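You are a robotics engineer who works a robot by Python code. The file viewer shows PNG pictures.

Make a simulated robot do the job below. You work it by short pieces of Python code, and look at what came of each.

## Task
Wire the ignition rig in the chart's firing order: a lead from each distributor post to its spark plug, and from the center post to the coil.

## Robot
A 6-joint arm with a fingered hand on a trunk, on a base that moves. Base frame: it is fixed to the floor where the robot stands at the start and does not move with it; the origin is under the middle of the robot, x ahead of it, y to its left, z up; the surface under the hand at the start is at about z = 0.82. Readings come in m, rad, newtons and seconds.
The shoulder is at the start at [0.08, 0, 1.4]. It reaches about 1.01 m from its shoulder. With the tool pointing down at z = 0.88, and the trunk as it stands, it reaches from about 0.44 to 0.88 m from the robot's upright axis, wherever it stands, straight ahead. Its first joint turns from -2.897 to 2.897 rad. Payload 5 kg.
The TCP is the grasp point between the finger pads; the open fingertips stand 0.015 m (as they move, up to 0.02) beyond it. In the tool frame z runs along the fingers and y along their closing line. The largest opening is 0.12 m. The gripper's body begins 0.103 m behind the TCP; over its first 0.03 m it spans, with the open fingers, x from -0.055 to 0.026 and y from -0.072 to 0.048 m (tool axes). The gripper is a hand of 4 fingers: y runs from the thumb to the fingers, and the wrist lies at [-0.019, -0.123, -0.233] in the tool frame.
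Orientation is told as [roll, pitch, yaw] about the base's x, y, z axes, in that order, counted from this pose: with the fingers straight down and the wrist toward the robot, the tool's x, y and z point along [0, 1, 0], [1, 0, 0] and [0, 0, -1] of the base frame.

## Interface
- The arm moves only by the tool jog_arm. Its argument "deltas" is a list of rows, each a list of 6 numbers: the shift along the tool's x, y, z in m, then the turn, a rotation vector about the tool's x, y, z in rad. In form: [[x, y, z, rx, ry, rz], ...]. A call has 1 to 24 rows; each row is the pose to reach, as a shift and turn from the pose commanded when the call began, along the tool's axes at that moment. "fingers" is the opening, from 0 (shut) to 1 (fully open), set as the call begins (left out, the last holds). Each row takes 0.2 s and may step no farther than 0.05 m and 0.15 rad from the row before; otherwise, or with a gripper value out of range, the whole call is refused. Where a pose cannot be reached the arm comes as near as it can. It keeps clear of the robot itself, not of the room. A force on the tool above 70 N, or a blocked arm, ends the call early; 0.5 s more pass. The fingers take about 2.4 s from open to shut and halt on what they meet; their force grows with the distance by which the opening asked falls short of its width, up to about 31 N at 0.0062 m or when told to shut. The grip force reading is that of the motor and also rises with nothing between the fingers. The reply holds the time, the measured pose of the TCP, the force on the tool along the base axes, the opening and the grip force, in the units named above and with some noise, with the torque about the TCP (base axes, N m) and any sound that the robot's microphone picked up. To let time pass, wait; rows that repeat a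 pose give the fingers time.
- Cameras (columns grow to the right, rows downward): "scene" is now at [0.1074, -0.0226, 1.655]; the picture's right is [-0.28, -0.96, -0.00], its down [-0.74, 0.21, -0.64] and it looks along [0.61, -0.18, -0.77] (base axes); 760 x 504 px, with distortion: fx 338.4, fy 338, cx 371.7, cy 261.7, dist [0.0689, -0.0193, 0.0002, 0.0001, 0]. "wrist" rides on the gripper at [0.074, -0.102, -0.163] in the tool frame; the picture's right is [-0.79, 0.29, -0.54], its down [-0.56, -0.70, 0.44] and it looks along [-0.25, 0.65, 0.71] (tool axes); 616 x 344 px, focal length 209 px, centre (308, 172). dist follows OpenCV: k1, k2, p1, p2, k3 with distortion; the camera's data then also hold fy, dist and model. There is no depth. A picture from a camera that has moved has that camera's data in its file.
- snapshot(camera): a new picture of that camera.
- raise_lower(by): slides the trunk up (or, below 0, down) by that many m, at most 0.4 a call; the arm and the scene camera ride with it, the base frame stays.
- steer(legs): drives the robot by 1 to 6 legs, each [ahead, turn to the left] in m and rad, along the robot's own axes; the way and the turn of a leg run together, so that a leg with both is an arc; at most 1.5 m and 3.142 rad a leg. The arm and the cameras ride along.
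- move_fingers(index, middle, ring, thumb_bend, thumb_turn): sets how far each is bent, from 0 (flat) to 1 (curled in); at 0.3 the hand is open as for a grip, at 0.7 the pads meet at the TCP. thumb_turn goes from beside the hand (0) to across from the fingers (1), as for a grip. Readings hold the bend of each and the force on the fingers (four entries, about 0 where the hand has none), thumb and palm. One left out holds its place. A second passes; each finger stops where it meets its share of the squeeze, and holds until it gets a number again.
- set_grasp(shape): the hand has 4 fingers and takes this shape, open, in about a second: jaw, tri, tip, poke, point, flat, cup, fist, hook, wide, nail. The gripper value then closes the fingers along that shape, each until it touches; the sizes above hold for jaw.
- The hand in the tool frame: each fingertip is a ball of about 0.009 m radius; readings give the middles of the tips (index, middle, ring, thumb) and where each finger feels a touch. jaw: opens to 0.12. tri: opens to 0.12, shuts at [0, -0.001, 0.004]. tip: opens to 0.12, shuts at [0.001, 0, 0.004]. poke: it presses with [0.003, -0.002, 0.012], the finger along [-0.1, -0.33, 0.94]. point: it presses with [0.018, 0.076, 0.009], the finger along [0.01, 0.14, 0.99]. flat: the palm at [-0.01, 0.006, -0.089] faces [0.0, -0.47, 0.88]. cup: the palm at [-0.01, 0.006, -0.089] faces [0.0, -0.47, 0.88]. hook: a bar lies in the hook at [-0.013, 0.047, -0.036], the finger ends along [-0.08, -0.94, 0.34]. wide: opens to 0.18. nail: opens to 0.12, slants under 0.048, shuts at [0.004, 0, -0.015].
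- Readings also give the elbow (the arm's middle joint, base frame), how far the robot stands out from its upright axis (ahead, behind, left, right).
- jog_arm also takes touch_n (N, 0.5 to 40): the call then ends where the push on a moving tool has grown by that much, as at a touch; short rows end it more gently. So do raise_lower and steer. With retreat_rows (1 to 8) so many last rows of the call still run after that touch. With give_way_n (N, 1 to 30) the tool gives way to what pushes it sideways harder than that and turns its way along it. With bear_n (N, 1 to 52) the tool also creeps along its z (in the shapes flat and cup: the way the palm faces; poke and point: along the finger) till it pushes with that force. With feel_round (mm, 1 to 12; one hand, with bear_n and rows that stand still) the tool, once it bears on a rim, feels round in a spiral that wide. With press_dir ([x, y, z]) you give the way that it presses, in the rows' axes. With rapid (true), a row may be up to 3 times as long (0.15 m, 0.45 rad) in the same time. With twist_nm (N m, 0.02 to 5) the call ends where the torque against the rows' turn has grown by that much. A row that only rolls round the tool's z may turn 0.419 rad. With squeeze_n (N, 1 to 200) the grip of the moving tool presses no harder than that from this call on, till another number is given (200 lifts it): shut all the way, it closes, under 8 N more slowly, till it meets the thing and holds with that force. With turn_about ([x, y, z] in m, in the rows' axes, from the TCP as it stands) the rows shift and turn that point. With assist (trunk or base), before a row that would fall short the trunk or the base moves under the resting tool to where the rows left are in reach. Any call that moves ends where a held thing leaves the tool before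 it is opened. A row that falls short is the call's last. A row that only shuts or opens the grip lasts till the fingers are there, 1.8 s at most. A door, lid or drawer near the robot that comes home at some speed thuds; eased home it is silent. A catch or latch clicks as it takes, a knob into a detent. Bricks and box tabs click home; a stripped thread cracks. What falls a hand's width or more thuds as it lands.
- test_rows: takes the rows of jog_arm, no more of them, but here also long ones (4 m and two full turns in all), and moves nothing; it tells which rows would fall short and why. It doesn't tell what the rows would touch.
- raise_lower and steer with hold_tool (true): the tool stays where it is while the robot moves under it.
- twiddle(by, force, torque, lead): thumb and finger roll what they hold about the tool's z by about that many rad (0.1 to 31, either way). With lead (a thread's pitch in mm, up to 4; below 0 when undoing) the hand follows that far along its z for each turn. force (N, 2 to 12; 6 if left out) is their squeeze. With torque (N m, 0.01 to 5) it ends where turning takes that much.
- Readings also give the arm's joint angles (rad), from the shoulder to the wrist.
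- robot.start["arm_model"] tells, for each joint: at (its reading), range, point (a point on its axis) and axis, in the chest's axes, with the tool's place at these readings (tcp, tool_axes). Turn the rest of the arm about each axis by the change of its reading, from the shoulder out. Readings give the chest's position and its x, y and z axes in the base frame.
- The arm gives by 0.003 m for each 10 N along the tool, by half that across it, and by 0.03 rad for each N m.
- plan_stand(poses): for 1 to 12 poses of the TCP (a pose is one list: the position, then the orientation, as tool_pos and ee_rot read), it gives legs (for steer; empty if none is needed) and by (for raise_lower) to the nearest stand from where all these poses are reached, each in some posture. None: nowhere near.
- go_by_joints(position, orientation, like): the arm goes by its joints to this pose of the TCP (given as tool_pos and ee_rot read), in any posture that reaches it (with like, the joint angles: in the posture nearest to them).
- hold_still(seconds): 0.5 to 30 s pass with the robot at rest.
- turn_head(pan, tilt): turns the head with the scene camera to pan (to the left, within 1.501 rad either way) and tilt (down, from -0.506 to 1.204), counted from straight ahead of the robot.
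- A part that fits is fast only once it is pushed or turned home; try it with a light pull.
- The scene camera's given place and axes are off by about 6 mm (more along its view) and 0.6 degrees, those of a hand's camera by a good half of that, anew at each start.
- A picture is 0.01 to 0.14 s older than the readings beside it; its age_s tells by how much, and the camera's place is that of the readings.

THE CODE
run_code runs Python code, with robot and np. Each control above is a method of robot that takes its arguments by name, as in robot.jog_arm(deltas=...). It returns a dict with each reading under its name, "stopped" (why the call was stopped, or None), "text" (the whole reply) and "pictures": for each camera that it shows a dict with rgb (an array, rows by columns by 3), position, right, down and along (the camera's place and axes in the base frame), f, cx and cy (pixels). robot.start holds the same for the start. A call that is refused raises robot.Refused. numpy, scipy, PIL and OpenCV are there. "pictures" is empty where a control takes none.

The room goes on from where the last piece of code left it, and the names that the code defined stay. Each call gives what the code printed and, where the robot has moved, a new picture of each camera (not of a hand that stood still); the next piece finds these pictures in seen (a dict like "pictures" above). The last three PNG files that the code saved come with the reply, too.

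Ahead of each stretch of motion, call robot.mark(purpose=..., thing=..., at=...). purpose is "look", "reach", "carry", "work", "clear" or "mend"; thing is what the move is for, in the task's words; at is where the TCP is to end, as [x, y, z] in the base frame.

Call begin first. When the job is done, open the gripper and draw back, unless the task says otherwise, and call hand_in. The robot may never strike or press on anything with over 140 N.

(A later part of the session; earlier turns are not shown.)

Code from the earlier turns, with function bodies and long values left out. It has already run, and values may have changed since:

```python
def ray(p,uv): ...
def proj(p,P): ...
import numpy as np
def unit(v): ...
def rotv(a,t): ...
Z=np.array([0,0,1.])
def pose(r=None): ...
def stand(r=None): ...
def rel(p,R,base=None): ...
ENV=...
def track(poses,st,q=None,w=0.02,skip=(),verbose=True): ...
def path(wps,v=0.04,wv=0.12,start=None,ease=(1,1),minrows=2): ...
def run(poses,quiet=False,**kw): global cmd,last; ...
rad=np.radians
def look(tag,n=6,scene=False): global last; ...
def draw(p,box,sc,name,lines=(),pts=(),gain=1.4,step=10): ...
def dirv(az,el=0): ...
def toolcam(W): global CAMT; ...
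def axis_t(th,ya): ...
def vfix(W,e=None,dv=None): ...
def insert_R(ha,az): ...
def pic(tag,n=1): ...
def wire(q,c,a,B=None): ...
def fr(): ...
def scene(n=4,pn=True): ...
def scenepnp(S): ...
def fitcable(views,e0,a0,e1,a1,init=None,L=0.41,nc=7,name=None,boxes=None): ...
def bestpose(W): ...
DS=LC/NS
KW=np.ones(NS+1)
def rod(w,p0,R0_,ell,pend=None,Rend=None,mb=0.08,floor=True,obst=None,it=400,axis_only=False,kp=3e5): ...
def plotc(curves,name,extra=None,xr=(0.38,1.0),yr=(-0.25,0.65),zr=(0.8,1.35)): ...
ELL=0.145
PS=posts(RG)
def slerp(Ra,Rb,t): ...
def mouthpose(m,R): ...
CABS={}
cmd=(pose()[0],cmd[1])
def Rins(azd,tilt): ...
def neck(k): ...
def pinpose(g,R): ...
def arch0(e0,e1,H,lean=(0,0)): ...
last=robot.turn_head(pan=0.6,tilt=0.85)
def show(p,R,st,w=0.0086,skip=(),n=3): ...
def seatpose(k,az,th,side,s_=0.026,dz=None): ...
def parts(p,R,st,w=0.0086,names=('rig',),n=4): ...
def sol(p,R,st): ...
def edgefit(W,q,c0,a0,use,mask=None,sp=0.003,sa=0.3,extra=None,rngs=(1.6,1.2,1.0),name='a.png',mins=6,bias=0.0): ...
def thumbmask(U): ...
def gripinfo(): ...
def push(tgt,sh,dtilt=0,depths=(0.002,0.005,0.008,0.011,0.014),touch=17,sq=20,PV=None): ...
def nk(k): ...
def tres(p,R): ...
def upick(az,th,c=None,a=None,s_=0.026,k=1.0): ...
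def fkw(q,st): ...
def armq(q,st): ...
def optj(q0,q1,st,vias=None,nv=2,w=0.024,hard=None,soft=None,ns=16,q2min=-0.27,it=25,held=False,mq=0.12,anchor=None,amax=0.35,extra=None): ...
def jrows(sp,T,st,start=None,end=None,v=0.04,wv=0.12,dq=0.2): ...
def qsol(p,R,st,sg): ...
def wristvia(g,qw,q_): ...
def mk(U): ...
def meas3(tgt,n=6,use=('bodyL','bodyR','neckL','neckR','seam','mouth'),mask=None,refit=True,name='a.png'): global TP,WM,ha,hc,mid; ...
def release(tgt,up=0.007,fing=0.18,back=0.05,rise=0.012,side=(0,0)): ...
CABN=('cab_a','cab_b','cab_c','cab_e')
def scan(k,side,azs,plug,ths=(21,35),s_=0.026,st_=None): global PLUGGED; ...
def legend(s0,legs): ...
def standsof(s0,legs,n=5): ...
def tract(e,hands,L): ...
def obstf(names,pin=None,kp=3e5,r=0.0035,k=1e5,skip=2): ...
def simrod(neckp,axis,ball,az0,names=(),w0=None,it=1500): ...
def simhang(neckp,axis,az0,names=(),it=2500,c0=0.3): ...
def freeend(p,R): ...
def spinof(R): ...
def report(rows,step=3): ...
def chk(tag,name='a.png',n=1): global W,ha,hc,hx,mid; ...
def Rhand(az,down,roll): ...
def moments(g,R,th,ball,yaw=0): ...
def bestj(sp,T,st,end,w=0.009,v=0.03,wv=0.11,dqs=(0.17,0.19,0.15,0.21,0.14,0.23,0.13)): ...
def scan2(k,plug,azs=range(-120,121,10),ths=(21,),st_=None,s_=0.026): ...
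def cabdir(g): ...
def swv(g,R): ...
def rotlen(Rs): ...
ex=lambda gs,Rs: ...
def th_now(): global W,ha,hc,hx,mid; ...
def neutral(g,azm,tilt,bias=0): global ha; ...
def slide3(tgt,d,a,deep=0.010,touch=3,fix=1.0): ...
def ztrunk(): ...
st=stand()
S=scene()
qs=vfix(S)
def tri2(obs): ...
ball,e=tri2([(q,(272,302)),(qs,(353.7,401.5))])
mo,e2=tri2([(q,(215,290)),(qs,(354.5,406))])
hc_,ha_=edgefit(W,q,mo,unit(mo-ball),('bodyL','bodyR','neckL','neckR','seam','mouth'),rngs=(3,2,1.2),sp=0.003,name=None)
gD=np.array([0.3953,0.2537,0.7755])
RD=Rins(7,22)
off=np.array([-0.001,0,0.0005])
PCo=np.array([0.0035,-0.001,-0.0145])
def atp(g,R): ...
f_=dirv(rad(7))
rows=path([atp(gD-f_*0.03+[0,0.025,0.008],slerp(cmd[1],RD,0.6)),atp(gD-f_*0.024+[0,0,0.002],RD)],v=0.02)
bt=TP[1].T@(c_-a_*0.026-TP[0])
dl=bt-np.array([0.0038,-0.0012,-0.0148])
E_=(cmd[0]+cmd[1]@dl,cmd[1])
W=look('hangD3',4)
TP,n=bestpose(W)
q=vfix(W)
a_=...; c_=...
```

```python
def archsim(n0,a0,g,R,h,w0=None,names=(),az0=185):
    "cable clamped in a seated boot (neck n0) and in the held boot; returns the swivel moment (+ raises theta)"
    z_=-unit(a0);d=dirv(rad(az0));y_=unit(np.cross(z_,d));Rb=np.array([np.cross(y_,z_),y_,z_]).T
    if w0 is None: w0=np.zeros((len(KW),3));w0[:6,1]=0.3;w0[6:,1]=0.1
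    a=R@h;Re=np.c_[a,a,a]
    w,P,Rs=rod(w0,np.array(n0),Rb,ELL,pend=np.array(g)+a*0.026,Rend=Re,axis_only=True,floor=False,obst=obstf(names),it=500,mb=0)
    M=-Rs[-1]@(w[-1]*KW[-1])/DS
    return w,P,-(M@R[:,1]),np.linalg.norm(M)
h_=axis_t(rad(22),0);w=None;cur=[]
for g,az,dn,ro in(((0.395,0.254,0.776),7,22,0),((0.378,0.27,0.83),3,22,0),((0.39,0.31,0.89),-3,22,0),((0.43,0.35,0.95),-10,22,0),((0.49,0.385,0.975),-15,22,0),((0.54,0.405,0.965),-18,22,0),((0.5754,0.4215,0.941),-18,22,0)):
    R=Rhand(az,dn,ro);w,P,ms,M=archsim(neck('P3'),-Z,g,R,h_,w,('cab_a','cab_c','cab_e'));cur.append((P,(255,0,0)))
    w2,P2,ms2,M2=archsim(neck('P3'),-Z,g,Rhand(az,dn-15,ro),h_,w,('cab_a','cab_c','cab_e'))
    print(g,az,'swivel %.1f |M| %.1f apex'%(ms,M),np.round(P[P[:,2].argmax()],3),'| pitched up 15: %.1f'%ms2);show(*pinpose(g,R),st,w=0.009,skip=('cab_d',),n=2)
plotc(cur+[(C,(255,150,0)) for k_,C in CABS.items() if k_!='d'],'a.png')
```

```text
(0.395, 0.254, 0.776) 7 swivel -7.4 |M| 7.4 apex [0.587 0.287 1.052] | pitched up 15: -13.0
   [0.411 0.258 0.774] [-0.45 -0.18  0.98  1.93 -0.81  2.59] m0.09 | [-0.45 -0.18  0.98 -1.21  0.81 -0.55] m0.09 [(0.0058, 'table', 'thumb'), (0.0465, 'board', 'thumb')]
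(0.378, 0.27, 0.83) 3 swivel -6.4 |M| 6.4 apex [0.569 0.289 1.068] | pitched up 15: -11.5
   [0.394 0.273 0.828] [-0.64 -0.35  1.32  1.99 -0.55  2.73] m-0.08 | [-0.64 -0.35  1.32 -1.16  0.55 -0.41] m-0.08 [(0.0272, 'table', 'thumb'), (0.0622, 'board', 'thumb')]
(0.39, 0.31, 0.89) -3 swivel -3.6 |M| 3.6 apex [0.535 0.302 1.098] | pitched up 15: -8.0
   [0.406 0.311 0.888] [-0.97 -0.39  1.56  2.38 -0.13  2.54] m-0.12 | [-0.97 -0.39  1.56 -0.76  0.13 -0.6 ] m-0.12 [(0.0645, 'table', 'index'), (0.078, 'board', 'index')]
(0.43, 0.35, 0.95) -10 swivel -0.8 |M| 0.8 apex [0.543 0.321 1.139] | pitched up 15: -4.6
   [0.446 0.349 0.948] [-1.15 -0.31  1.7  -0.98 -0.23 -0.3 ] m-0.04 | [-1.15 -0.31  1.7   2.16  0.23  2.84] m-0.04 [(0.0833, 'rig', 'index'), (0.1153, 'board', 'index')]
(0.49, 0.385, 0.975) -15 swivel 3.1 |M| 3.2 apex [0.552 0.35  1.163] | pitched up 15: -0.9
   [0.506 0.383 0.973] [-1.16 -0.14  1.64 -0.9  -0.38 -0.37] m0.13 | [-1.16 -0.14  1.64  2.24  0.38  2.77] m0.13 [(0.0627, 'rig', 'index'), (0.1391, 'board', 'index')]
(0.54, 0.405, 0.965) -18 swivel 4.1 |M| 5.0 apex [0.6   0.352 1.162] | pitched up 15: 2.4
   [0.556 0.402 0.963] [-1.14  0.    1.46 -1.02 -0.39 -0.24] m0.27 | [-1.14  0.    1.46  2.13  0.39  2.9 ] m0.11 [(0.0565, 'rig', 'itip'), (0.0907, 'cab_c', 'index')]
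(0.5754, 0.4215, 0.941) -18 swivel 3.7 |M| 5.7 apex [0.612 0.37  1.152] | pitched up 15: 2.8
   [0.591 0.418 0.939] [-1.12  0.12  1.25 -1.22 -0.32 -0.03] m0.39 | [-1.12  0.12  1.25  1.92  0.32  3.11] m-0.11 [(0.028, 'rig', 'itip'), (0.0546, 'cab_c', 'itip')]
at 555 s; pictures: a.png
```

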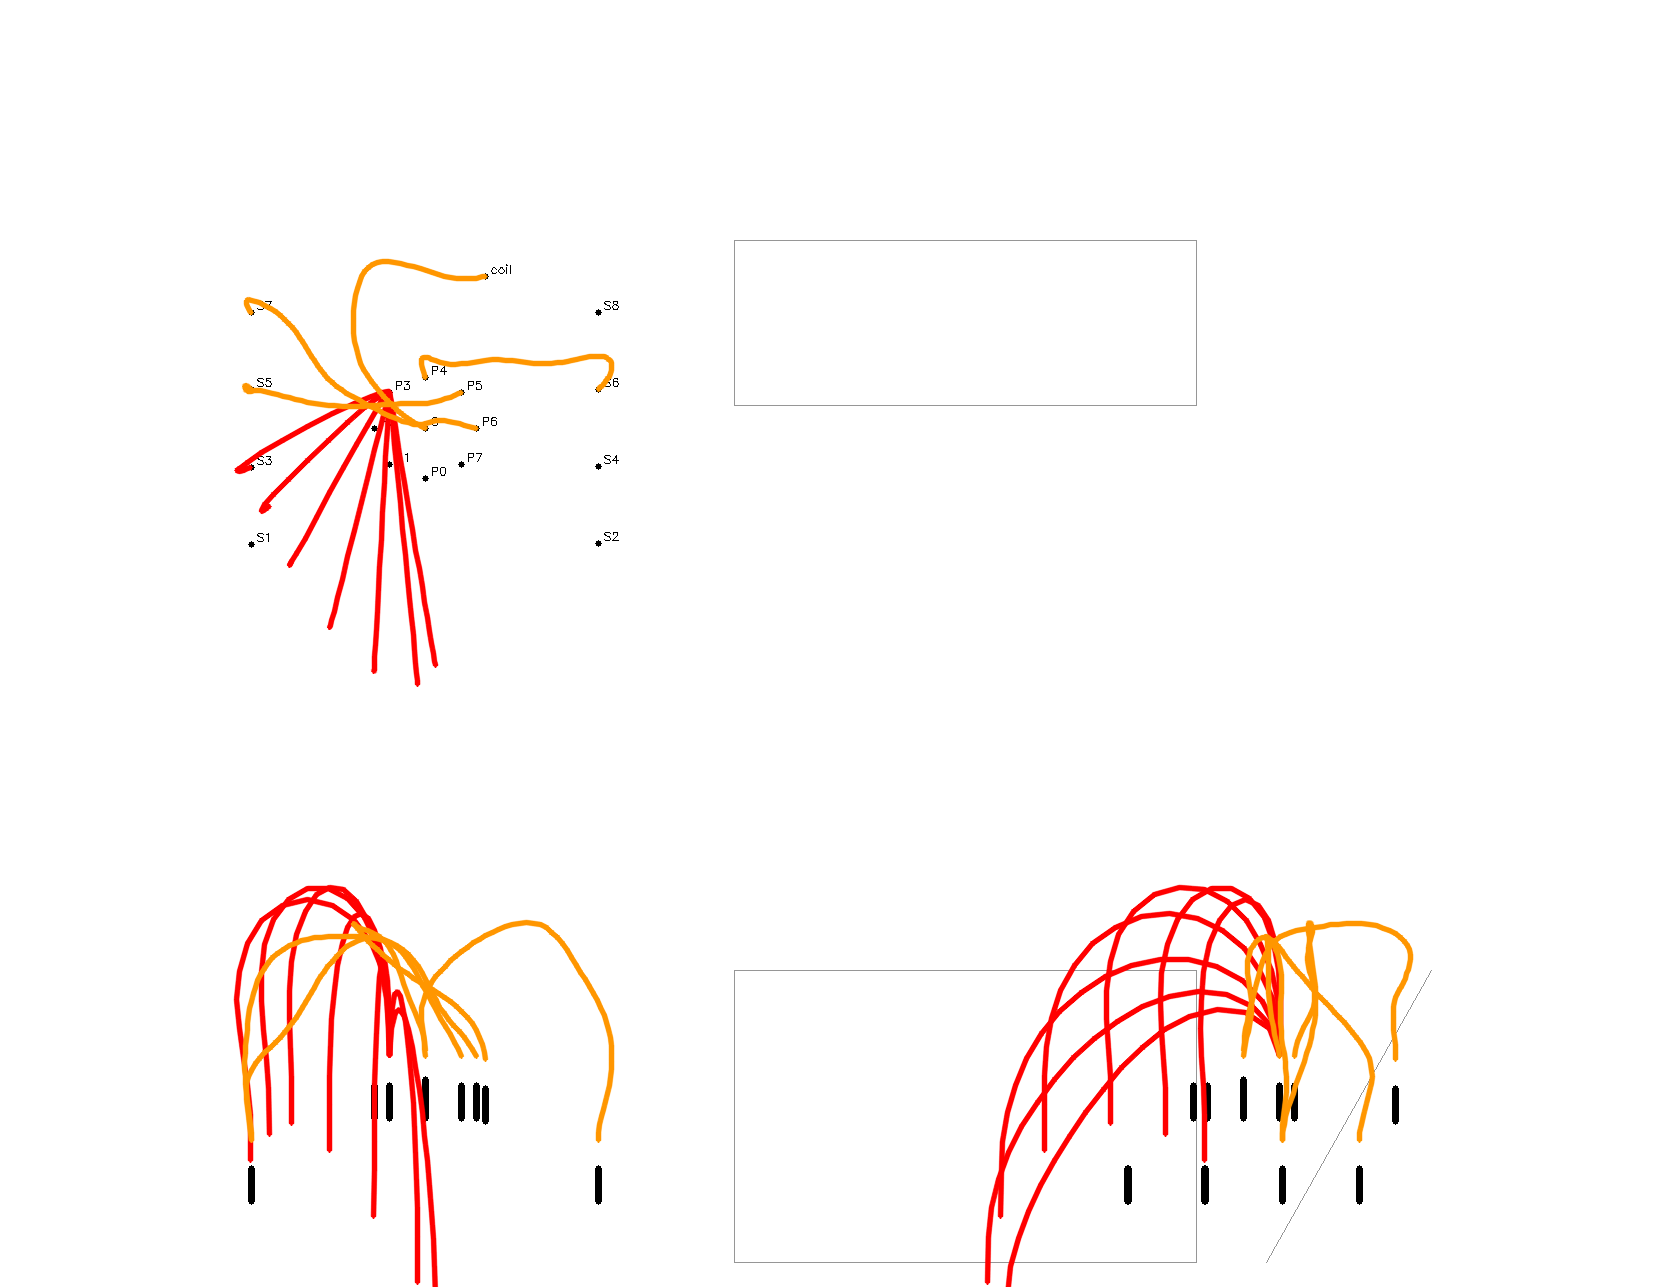

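```python
ha=axis_t(rad(20),0);hc=np.array([0.004,-0.0015,-0.0145])+ha*0.026
R3=insert_R(ha,rad(-22));hov=mouthpose(PS['S3']+[-0.002,-0.001,0.012],R3);print(parts(*seatpose('S3',-22,20,-1),st),sol(*hov,st))
q0=np.array(last['joint angles']);q1=qsol(*hov,st,-1)
qa=qsol(*pinpose((0.378,0.32,0.805),Rins(12,25)),st,1)
V=[qa,wristvia(np.array([0.425,0.37,0.885]),[-1.2,0.05,-0.2],qa),qsol(*pinpose((0.505,0.395,0.962),Rins(-18,21)),st,-1)]
sp,T=optj(q0,q1,st,vias=V,w=0.009,held=True,hard={'rig':0.016,'table':0.014,'board':0.018},soft={'cab_c':0.012},q2min=-0.25,ns=22,anchor=neck('P3'),amax=0.345,extra=lambda gs,Rs:[max(0,-(R@ha)[2]*-1+0.96)*30 for R in Rs])
rowsD,k=bestj(sp,T,st,hov,v=0.028);report(rowsD,2)
```

```text
[('rig:ttip', 4), ('rig:itip', 5), ('rig:index', 9), ('rig:thumb', 11)] [-1.16  0.13  1.23 -1.37 -0.43  0.13] m0.40 | [-1.16  0.13  1.23  1.77  0.43 -3.02] m-0.01
cost 1.32 in 8s
rows 16 joint margin 0.02 (5, 1) max dq 0.16 end q [-1.16  0.13  0.    1.23 -1.37 -0.43  0.13] 
 clear [(0.002, 'cab_d', 'thumb', 2), (0.0038, 'table', 'thumb', 0), (0.0143, 'rig', 'index', 11), (0.0446, 'board', 'thumb', 0), (0.0567, 'cab_c', 'itip', 15), (0.1263, 'cab_e', 'itip', 15)]
[0.397 0.262 0.776] boot azm 178 tilt 3 | fingers az 8 down 23 spin 10 free [0.601 0.253 0.51 ]
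[0.388 0.303 0.794] boot azm 162 tilt 6 | fingers az 11 down 25 spin 27 free [0.583 0.241 0.522]
[0.385 0.348 0.823] boot azm 157 tilt 8 | fingers az 12 down 27 spin 33 free [0.573 0.269 0.547]
[0.397 0.385 0.861] boot azm 151 tilt 8 | fingers az 9 down 26 spin 36 free [0.576 0.287 0.585]
[0.429 0.397 0.899] boot azm 159 tilt 5 | fingers az -1 down 24 spin 20 free [0.619 0.322 0.629]
[0.471 0.389 0.922] boot azm -136 tilt 4 | fingers az -14 down 22 spin -56 free [0.619 0.531 0.654]
[0.522 0.4   0.934] boot azm -121 tilt 3 | fingers az -20 down 21 spin -78 free [0.628 0.575 0.668]
[0.564 0.417 0.943] boot azm -119 tilt 0 | fingers az -22 down 20 spin -82 free [0.664 0.596 0.681]
[0.572 0.42  0.946] boot azm -97 tilt 0 | fingers az -22 down 20 spin -105 free [0.598 0.624 0.684]
at 555 s; pictures: none, as the robot has not moved
```

```python
run([cmd]*3,fingers=0,squeeze_n=8);fr()
hx=np.array([0.01,-0.0015,-0.013,rad(21),0]);W=pic('gD',2);ft=np.array(last['fingertips']);mid=(ft[0]*10.5+ft[3]*9)/19.5
hc,ha=edgefit(W,toolcam(W),hc,ha,('bodyL','bodyR','neckL','neckR','seam','mouth'),mask=thumbmask,extra=lambda c,a:[((c-a*0.025)[1]-mid[1])/0.0007],rngs=(2,1.5,1.2,1.0),name='b.png');gripinfo()
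tc=last.get('touch')
if 0.008<last['gripper_width']<0.014 and tc and tc[0] and tc[3] and abs(tc[0][2]+0.015)<0.0025 and abs(tc[3][2]+0.0155)<0.0025:
    robot.mark(purpose="carry",thing="free boot to plug 3",at=list(map(float,hov[0])))
    r=run(rowsD,fingers=0,squeeze_n=18);fr();d,a=meas3('S3',n=3)
```

```text
t 557.2 stop None pos [0.4094 0.2557 0.7728] err [-4.4 -1.3  1.4] [0.    0.005 0.003] F [-0.9, -0.2, 0.3] w 0.012 gf 7.8
   {'mean force': [-0.09, -0.1, 0.03], 'touch': [[0.0054, 0.0071, -0.016], None, None, [0.0028, -0.0102, -0.0161]], "joints allow a turn about the tool's z of": [0.524, -1.047]}
  fingers [6.0, 0.0, 0.0, 0.1, 6.0, 0.0] [0.0055, 0.0133, -0.0145] [0.0027, -0.0186, -0.0174] [[0.0054, 0.0071, -0.016], None, None, [0.0028, -0.0102, -0.0161]]
mouth [28.  -1.6 -5.4] axis [ 0.92  -0.037  0.391] sd [0.3 0.5 0.9] [0.7 2. ] {'bodyL': (16, 0.03), 'bodyR': (8, 0.09), 'neckL': (4, 0.27), 'neckR': (4, 0.32), 'seam': (6, 0.19), 'mouth': (8, -0.13)}
s 26.0 off [-0.1  0.7  0.2] theta 23.0 yaw -2.1
t 561.0 stop None pos [0.585  0.4156 0.9452] err [-2.9 -0.6  1.1] [-0.004  0.007  0.002] F [0.2, 0.5, -0.6] w 0.009 gf 18.2
   {'touch': [[0.0048, 0.0066, -0.0149], None, None, [0.0034, -0.0104, -0.0158]], "joints allow a turn about the tool's z of": [0.0, 0.0]}
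  fingers [15.6, 0.0, 0.1, 0.1, 15.5, 0.0] [0.0045, 0.0118, -0.0132] [0.0032, -0.0172, -0.0173] [[0.0048, 0.0066, -0.0149], None, None, [0.0034, -0.0104, -0.0158]]
mouth [28.5 -2.6 -4.5] axis [ 0.926 -0.087  0.366] sd [0.3 0.7 1.1] [0.7 2.5] {'bodyL': (14, 0.04), 'bodyR': (6, 0.13), 'neckL': (4, 0.22), 'neckR': (4, 0.28), 'seam': (5, 0.17), 'mouth': (11, -0.05)}
s 26.7 off [-0.2  1.3  0.8] theta 21.6 yaw -5.0
pnp (157, 0.16083096380717857) true-cmd [-3.6 -0.1  2.1] true-read [-0.7  0.5  1. ] | mouth-tip [-5.3 -2.8 13.8] lat 1.9 along -5.6 axis [-0.01 -0.1  -1.  ] tilt 5.7
at 561 s; pictures: scene, wrist, b.png, a.png, c.png
```

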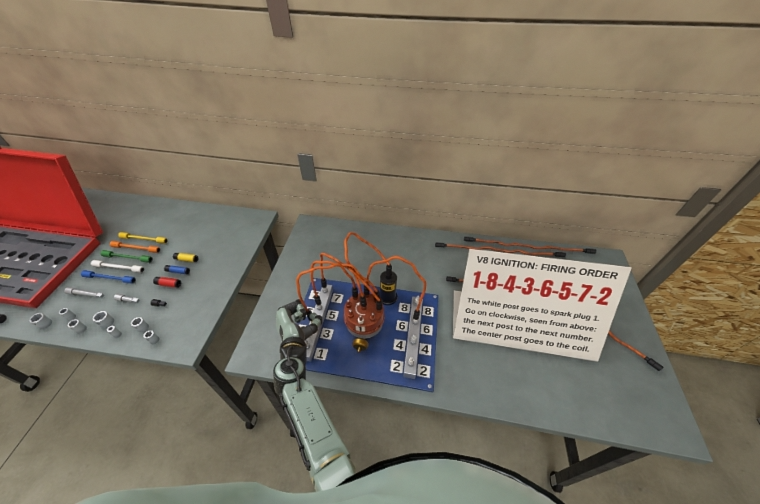

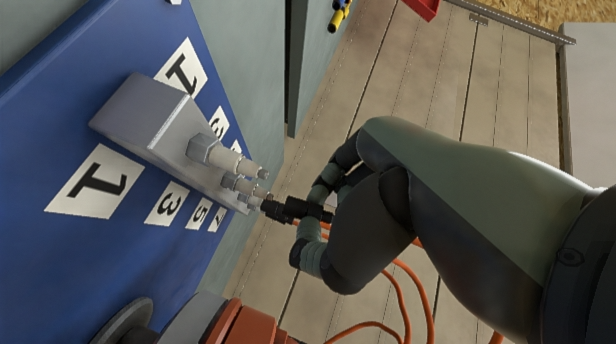

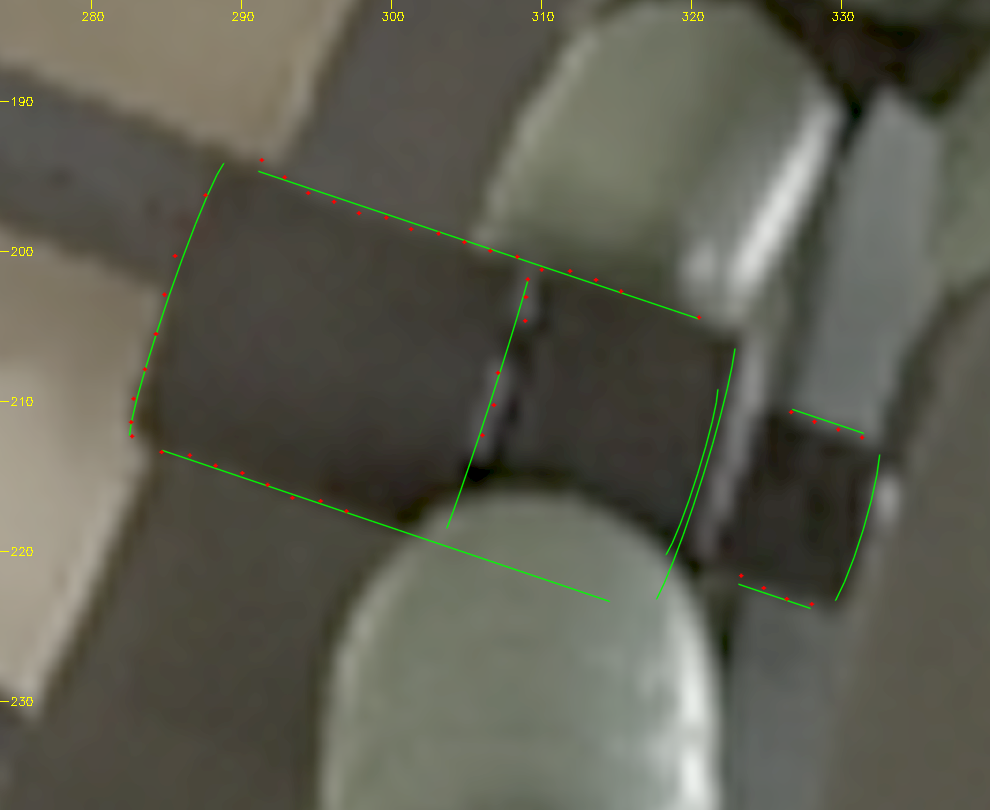

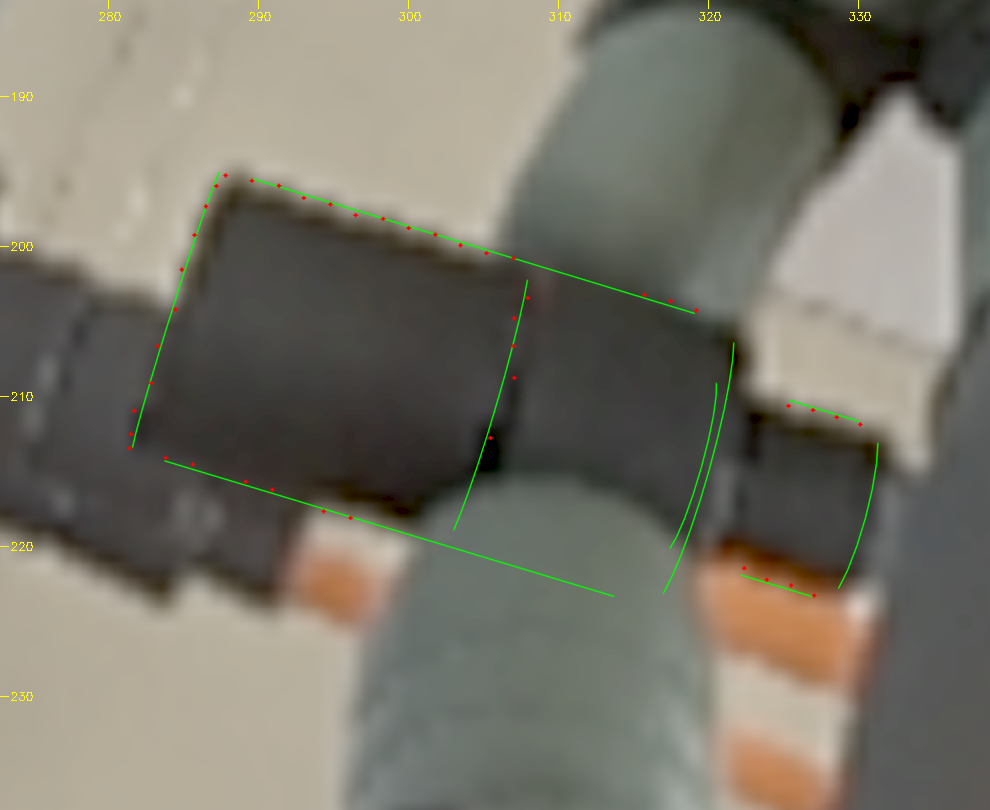

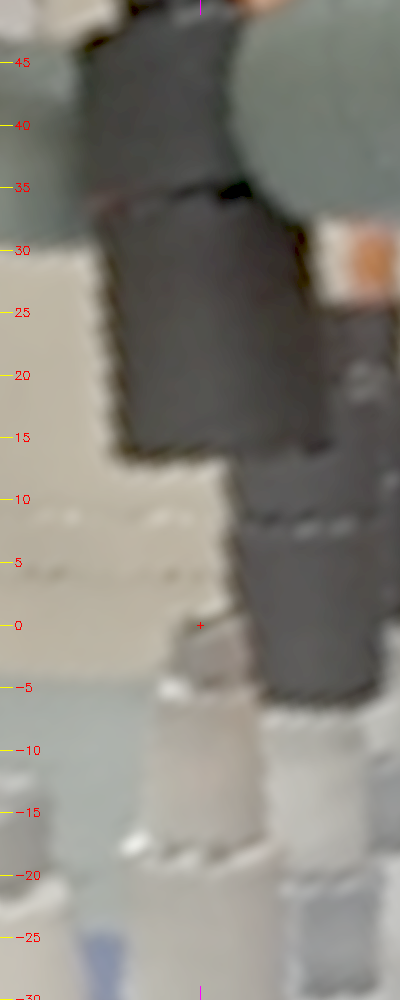

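```python
def center(d,a,h=0.005,fix=1.0):
    p0,Rk=cmd;m0=p0+Rk@hc-d;ax=np.cross(a,-Z);ang=np.arcsin(np.linalg.norm(ax));R=rotv(unit(ax),ang*fix)@Rk
    return run(path([(m0+[0,0,h]-R@hc,R)],v=0.008,wv=0.06))
center(d,a,0.005,0.8);d,a=meas3('S3',n=4,mask=mk)
```

```text
t 562.3 stop None pos [0.5887 0.4181 0.9346] err [-4.2  1.  -0.6] [-0.003  0.006  0.004] F [-0.3, 0.0, -0.8] w 0.0087 gf 18.2
   {'touch': [[0.0069, 0.0058, -0.0149], None, None, [0.0038, -0.0097, -0.0165]], "joints allow a turn about the tool's z of": [0.0, 0.0]}
mouth [28.6 -5.5 -5.2] axis [ 0.897 -0.157  0.413] sd [0.3 0.5 0.9] [0.4 1.8] {'bodyL': (18, -0.08), 'neckL': (4, 0.71), 'neckR': (4, 0.09), 'seam': (6, 0.08), 'mouth': (7, -0.04)}
s 26.0 off [ 0.1  0.1 -0.1] theta 24.7 yaw -9.0
pnp (152, 0.17314627562232468) true-cmd [-2.9  1.1  0.8] true-read [1.3 0.  1.4] | mouth-tip [-1.  -1.2  3.7] lat 1.1 along -1.1 axis [ 0.02 -0.11 -0.99] tilt 6.2
at 562 s; pictures: scene, wrist, a.png, c.png
```

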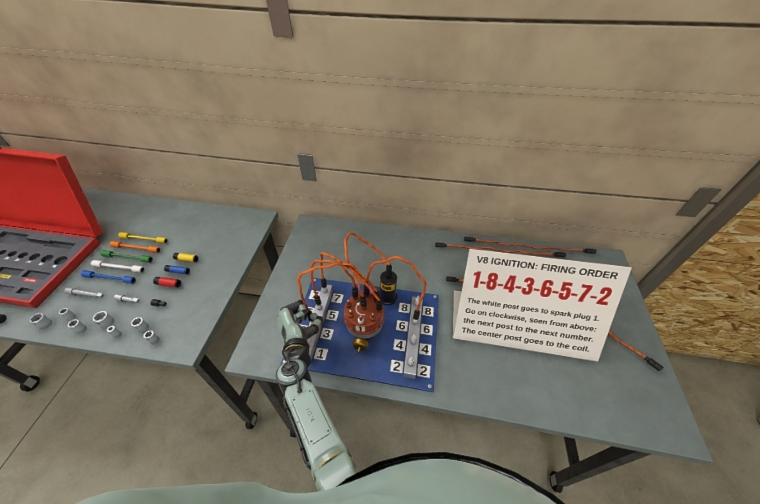

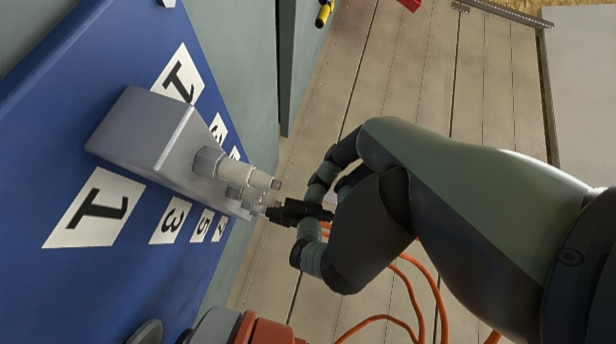

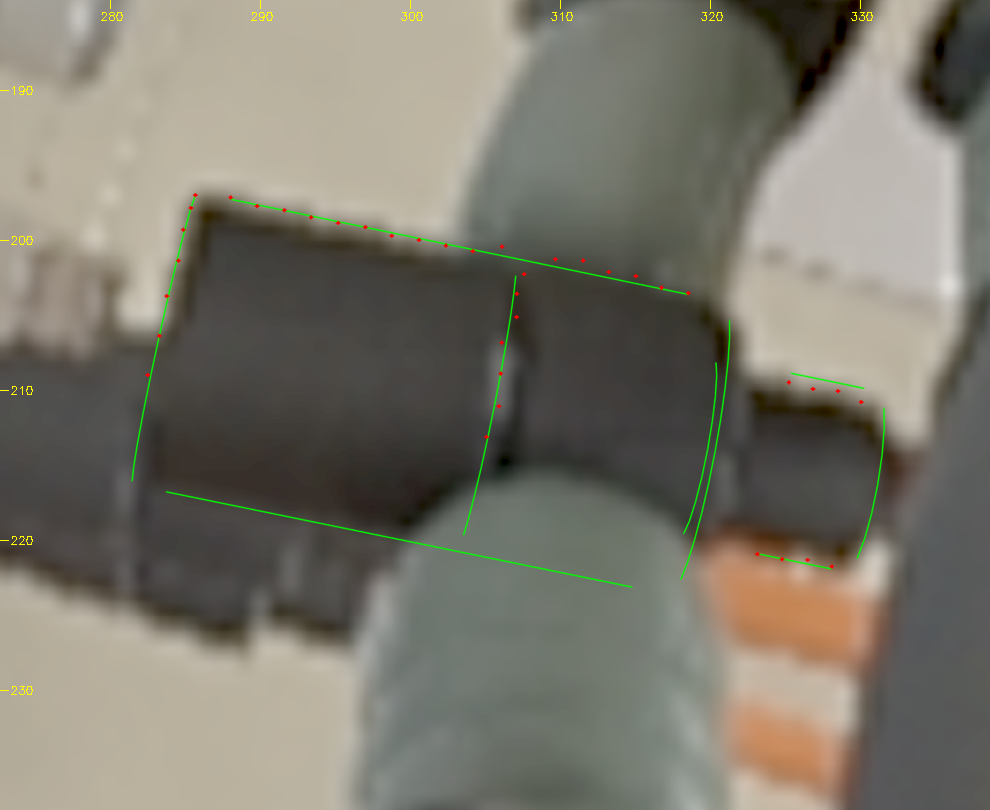

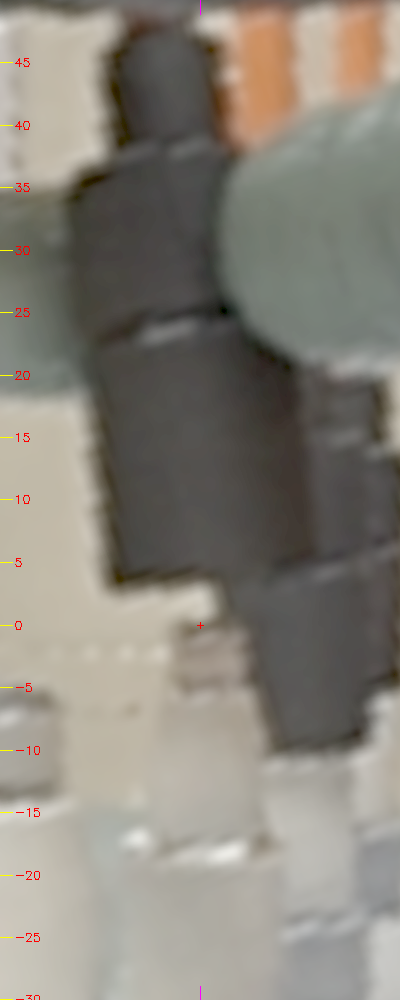

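```python
import inspect
print(pose(), stand())
```

```text
(array([0.5887, 0.4181, 0.9346]), array([[-0.3124,  0.3707,  0.8747],
       [ 0.1972,  0.926 , -0.322 ],
       [-0.9293,  0.0719, -0.3623]])) (-0.0363, 0.1405, np.float64(-0.4333226947883699), 1.5513)
at 562 s; pictures: none, as the robot has not moved
```

```python
d,a=meas3('S3',n=3,mask=mk)
```

```text
mouth [28.6 -5.6 -5.2] axis [ 0.899 -0.16   0.408] sd [0.3 0.5 0.9] [0.4 1.9] {'bodyL': (18, -0.1), 'neckL': (4, 0.69), 'neckR': (4, 0.08), 'seam': (6, 0.05), 'mouth': (6, -0.01)}
s 26.0 off [ 0.1  0.1 -0.1] theta 24.4 yaw -9.2
pnp (149, 0.16482330487072694) true-cmd [-2.9  1.1  0.8] true-read [1.3 0.  1.4] | mouth-tip [-1.  -1.2  3.6] lat 1.1 along -1.2 axis [ 0.02 -0.11 -0.99] tilt 6.2
at 562 s; pictures: a.png, c.png
```

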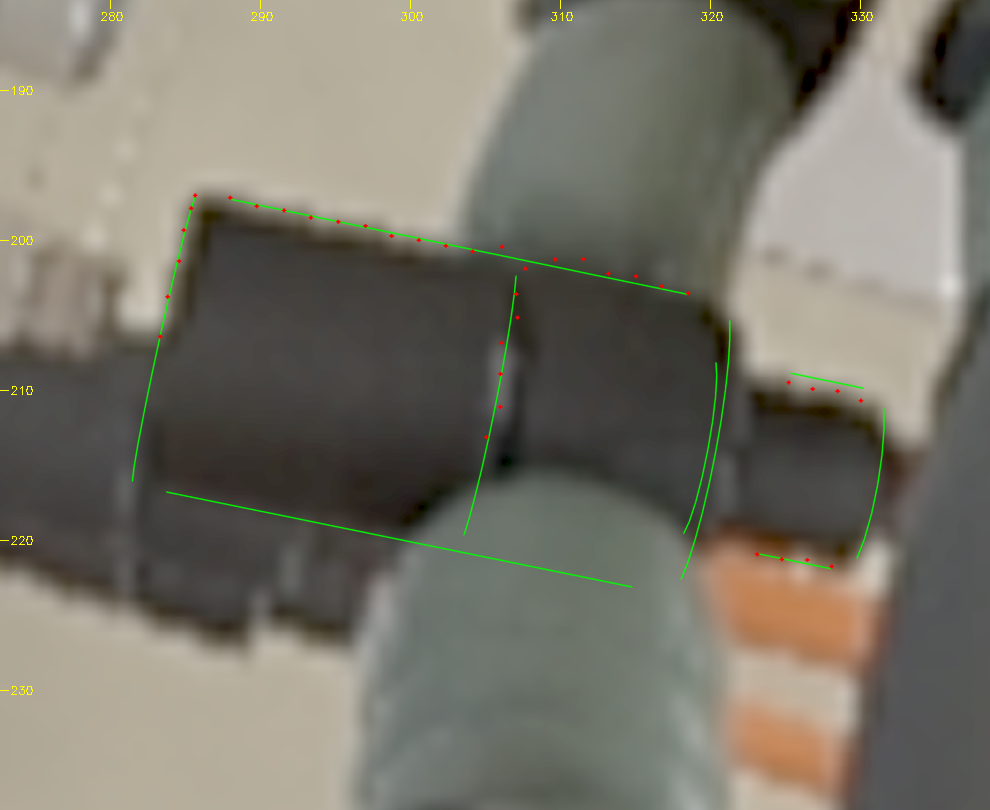

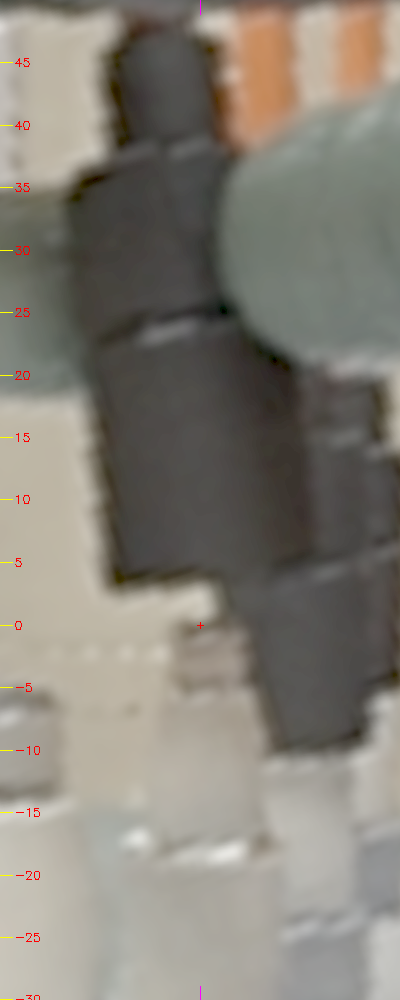

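```python
los=unit((PS['S3']-vfix(WM)['position'])*[1,1,0]);rt=np.cross(los,Z)
d2=d-rt*0.0006
r=slide3('S3',d2,a);print(r['stopped'])
d,a=meas3('S3',n=3,mask=mk)
```

```text
t 563.9 stop None pos [0.5902 0.4155 0.9229] err [-4.2  0.5  2. ] [-0.003 -0.     0.001] F [1.3, 0.9, 1.8] w 0.0087 gf 18.0
   {'touch': [[0.0068, 0.006, -0.0158], None, None, [0.0034, -0.01, -0.016]], "joints allow a turn about the tool's z of": [0.0, 0.0]}
None
mouth [27.6 -4.8 -3.8] axis [ 0.882 -0.138  0.45 ] sd [0.3 0.6 1. ] [0.4 1.8] {'bodyL': (14, -0.07), 'neckL': (4, 0.64), 'neckR': (4, 0.18), 'seam': (4, 0.05), 'mouth': (7, -0.0)}
s 26.4 off [-0.   0.5  0.2] theta 27.0 yaw -7.9
pnp (141, 0.14699502441981327) true-cmd [-3.3  1.7  3. ] true-read [0.9 1.2 1.1] | mouth-tip [ 1.7  0.1 -7.5] lat 0.1 along 1.7 axis [ 0.06  0.   -1.  ] tilt 3.3
at 564 s; pictures: scene, wrist, a.png, c.png
```

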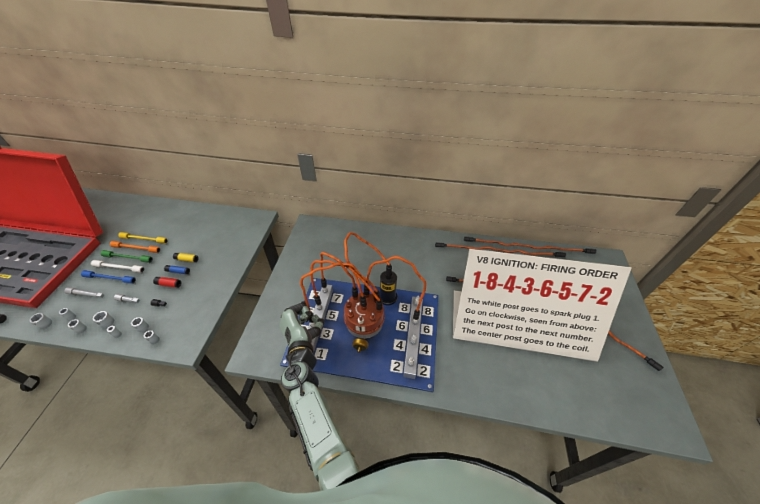

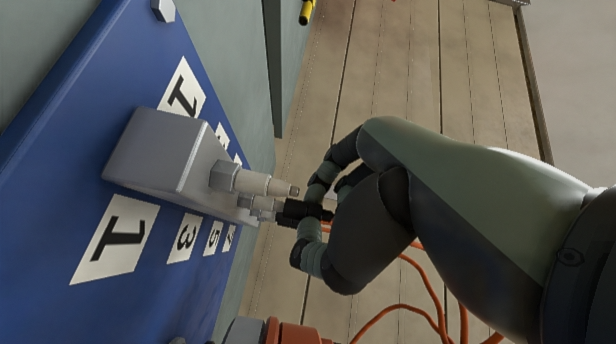

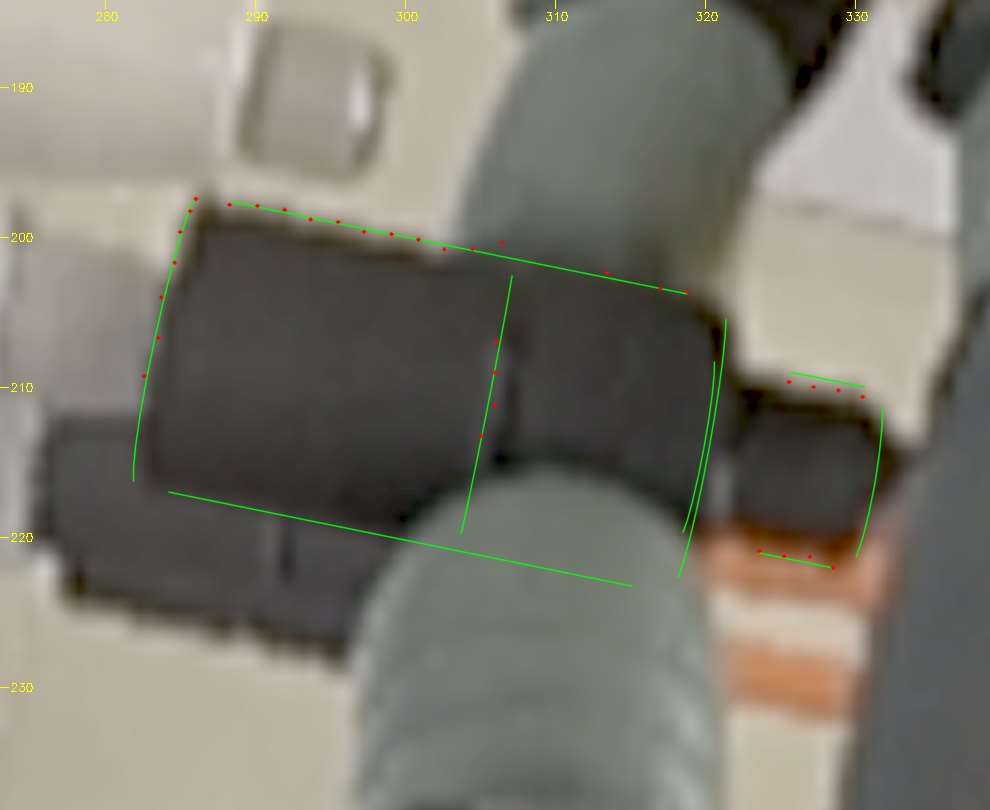

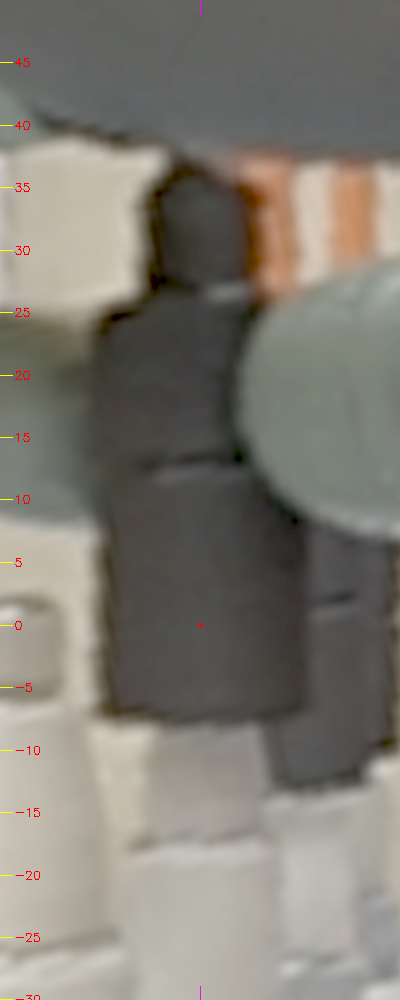

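```python
p0,Rk=cmd
print(parts(p0-[0,0,0.015],Rk,stand(),0.009))
```

```text
[('rig:ttip', -1), ('rig:itip', 1), ('rig:thumb', 5), ('rig:index', 6)]
at 564 s; pictures: none, as the robot has not moved
```

```python
r=push('S3',(0,0,0),0,depths=(.003,.006,.009,.012,.015),touch=17,sq=22)
d,a=meas3('S3',n=2,mask=mk)
```

```text
t 565.4 stop None pos [0.591  0.4161 0.9104] err [-3.4  1.1  4.5] [-0.001  0.006  0.004] F [-3.3, -0.9, 9.8] w 0.0081 gf 21.3
   {'touch': [[0.0043, 0.0075, -0.0152], None, None, [0.0001, -0.009, -0.0167]], "joints allow a turn about the tool's z of": [0.524, 0.0], 'heard': 'snap'}
  fingers [22.6, 0.1, 0.0, 0.1, 24.9, 0.1] [0.0045, 0.0114, -0.0135] [-0.0012, -0.016, -0.0175] [[0.0043, 0.0075, -0.0152], None, None, [0.0001, -0.009, -0.0167]]
HEARD ['heard: snap']
mouth [27.3 -7.4 -6. ] axis [ 0.91  -0.247  0.332] sd [0.5 0.6 1.1] [0.8 4.5] {'bodyL': (5, -0.12), 'neckL': (3, 0.13), 'neckR': (4, 0.15), 'mouth': (3, 0.0)}
s 27.8 off [0.2 0.8 0.1] theta 20.0 yaw -14.3
pnp (119, 0.14393710752907984) true-cmd [-3.2  2.   4.8] true-read [0.2 1.  0.4] | mouth-tip [ -1.2  -1.3 -19.8] lat 1.1 along -1.4 axis [-0.1  -0.05 -0.99] tilt 6.6
at 565 s; pictures: scene, wrist, a.png, c.png
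```

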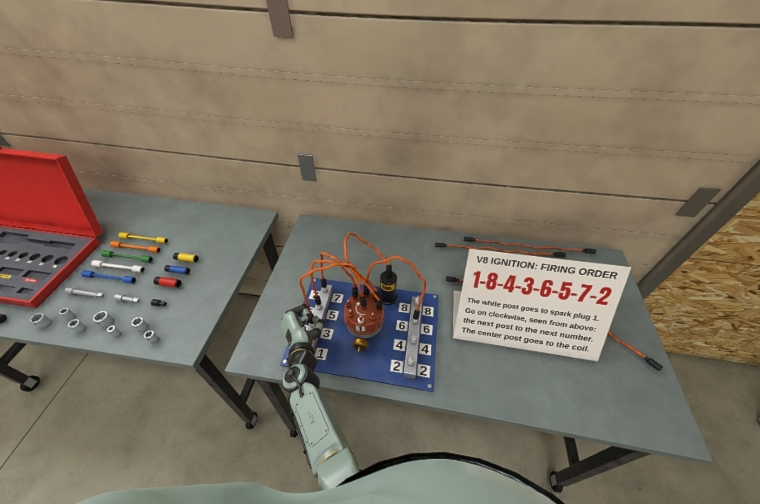

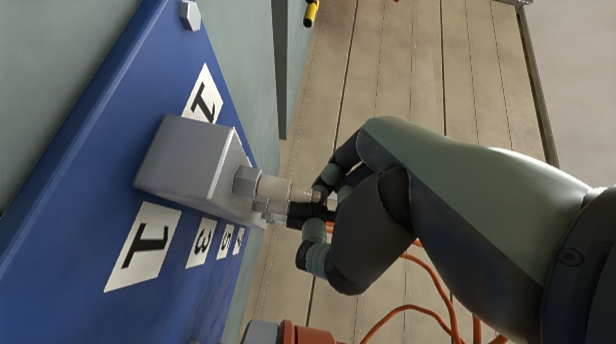

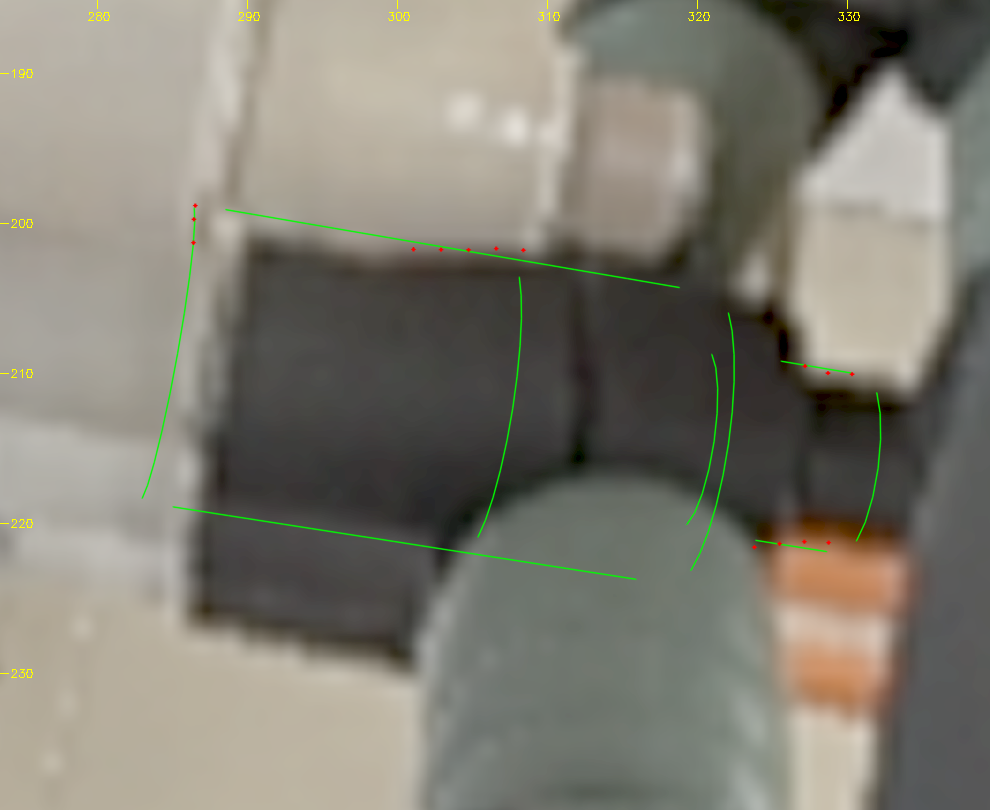

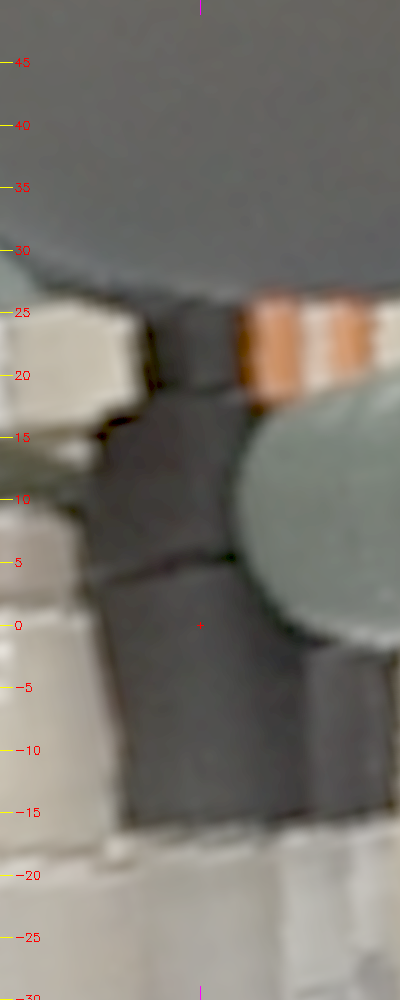

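```python
p0,Rk=cmd;zt=Rk[:,2];pu=p0+[0,0,0.007]
for b,rs in((0.0,0),(0.01,0.002),(0.02,0.003),(0.035,0.008),(0.05,0.012)):
    print(b,parts(pu-zt*b+[0,0,rs],Rk,stand(),0.021,n=5))
print({k:np.round(v,4).tolist() for k,v in PS.items()})
print(ENV.keys(),CABN)
```

```text
0.0 [('rig:ttip', 7), ('rig:itip', 10), ('rig:thumb', 11), ('rig:index', 16), ('rig:curl', 25)]
0.01 [('rig:ttip', 12), ('rig:itip', 15), ('rig:thumb', 16), ('rig:index', 20), ('rig:curl', 32)]
0.02 [('rig:ttip', 19), ('rig:thumb', 20), ('rig:itip', 21), ('rig:index', 26), ('rig:curl', 40)]
0.035 [('rig:thumb', 29), ('rig:ttip', 34), ('rig:itip', 36), ('rig:index', 40), ('rig:curl', 54)]
0.05 [('rig:thumb', 33), ('rig:ttip', 35), ('rig:itip', 51), ('rig:index', 55), ('rig:curl', 60)]
{'S1': [0.5054, 0.4214, 0.9073], 'S2': [0.5058, 0.1057, 0.9073], 'S3': [0.5754, 0.4215, 0.9073], 'S4': [0.5759, 0.1058, 0.9073], 'S5': [0.6455, 0.4216, 0.9073], 'S6': [0.646, 0.1059, 0.9073], 'S7': [0.7156, 0.4217, 0.9073], 'S8': [0.7161, 0.106, 0.9073], 'P0': [0.5646, 0.2633, 0.983], 'P1': [0.578, 0.2959, 0.983], 'P2': [0.6106, 0.3095, 0.983], 'P3': [0.6433, 0.296, 0.983], 'P4': [0.6568, 0.2634, 0.983], 'P5': [0.6433, 0.2308, 0.983], 'P6': [0.6107, 0.2172, 0.983], 'P7': [0.5781, 0.2307, 0.983], 'C': [0.6107, 0.2634, 0.9888], 'coil': [0.7489, 0.209, 0.9802]}
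dict_keys(['table', 'chart', 'foot', 'door', 'table2', 'rig', 'board', 'cab_b', 'cab_a', 'cab_e', 'cab_c', 'cab_d']) ('cab_a', 'cab_b', 'cab_c', 'cab_e')
at 565 s; pictures: none, as the robot has not moved
```

```python
del ENV['cab_d']
W=release('S3',up=0.007,fing=0.18,back=0.05,rise=0.012)
Sx=scene('d_done',4) if 'n' in inspect.signature(scene).parameters else None
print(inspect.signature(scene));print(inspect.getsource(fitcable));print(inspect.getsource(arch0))
```

```text
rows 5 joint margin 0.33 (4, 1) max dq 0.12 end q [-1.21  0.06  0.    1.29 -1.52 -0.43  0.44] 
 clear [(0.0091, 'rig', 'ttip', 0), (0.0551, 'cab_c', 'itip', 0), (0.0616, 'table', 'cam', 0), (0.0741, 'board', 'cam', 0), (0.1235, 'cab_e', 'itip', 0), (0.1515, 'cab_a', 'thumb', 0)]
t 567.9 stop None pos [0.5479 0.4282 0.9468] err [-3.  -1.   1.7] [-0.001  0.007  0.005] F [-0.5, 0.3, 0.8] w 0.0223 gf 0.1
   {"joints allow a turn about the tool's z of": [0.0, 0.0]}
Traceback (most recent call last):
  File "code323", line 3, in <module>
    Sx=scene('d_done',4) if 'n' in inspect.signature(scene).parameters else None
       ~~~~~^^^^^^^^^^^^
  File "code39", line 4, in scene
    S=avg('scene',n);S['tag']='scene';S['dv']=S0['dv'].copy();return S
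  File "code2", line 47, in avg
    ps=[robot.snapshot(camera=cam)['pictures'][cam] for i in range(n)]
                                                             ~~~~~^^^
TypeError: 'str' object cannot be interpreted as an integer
at 568 s; pictures: scene, wrist, a.png
```

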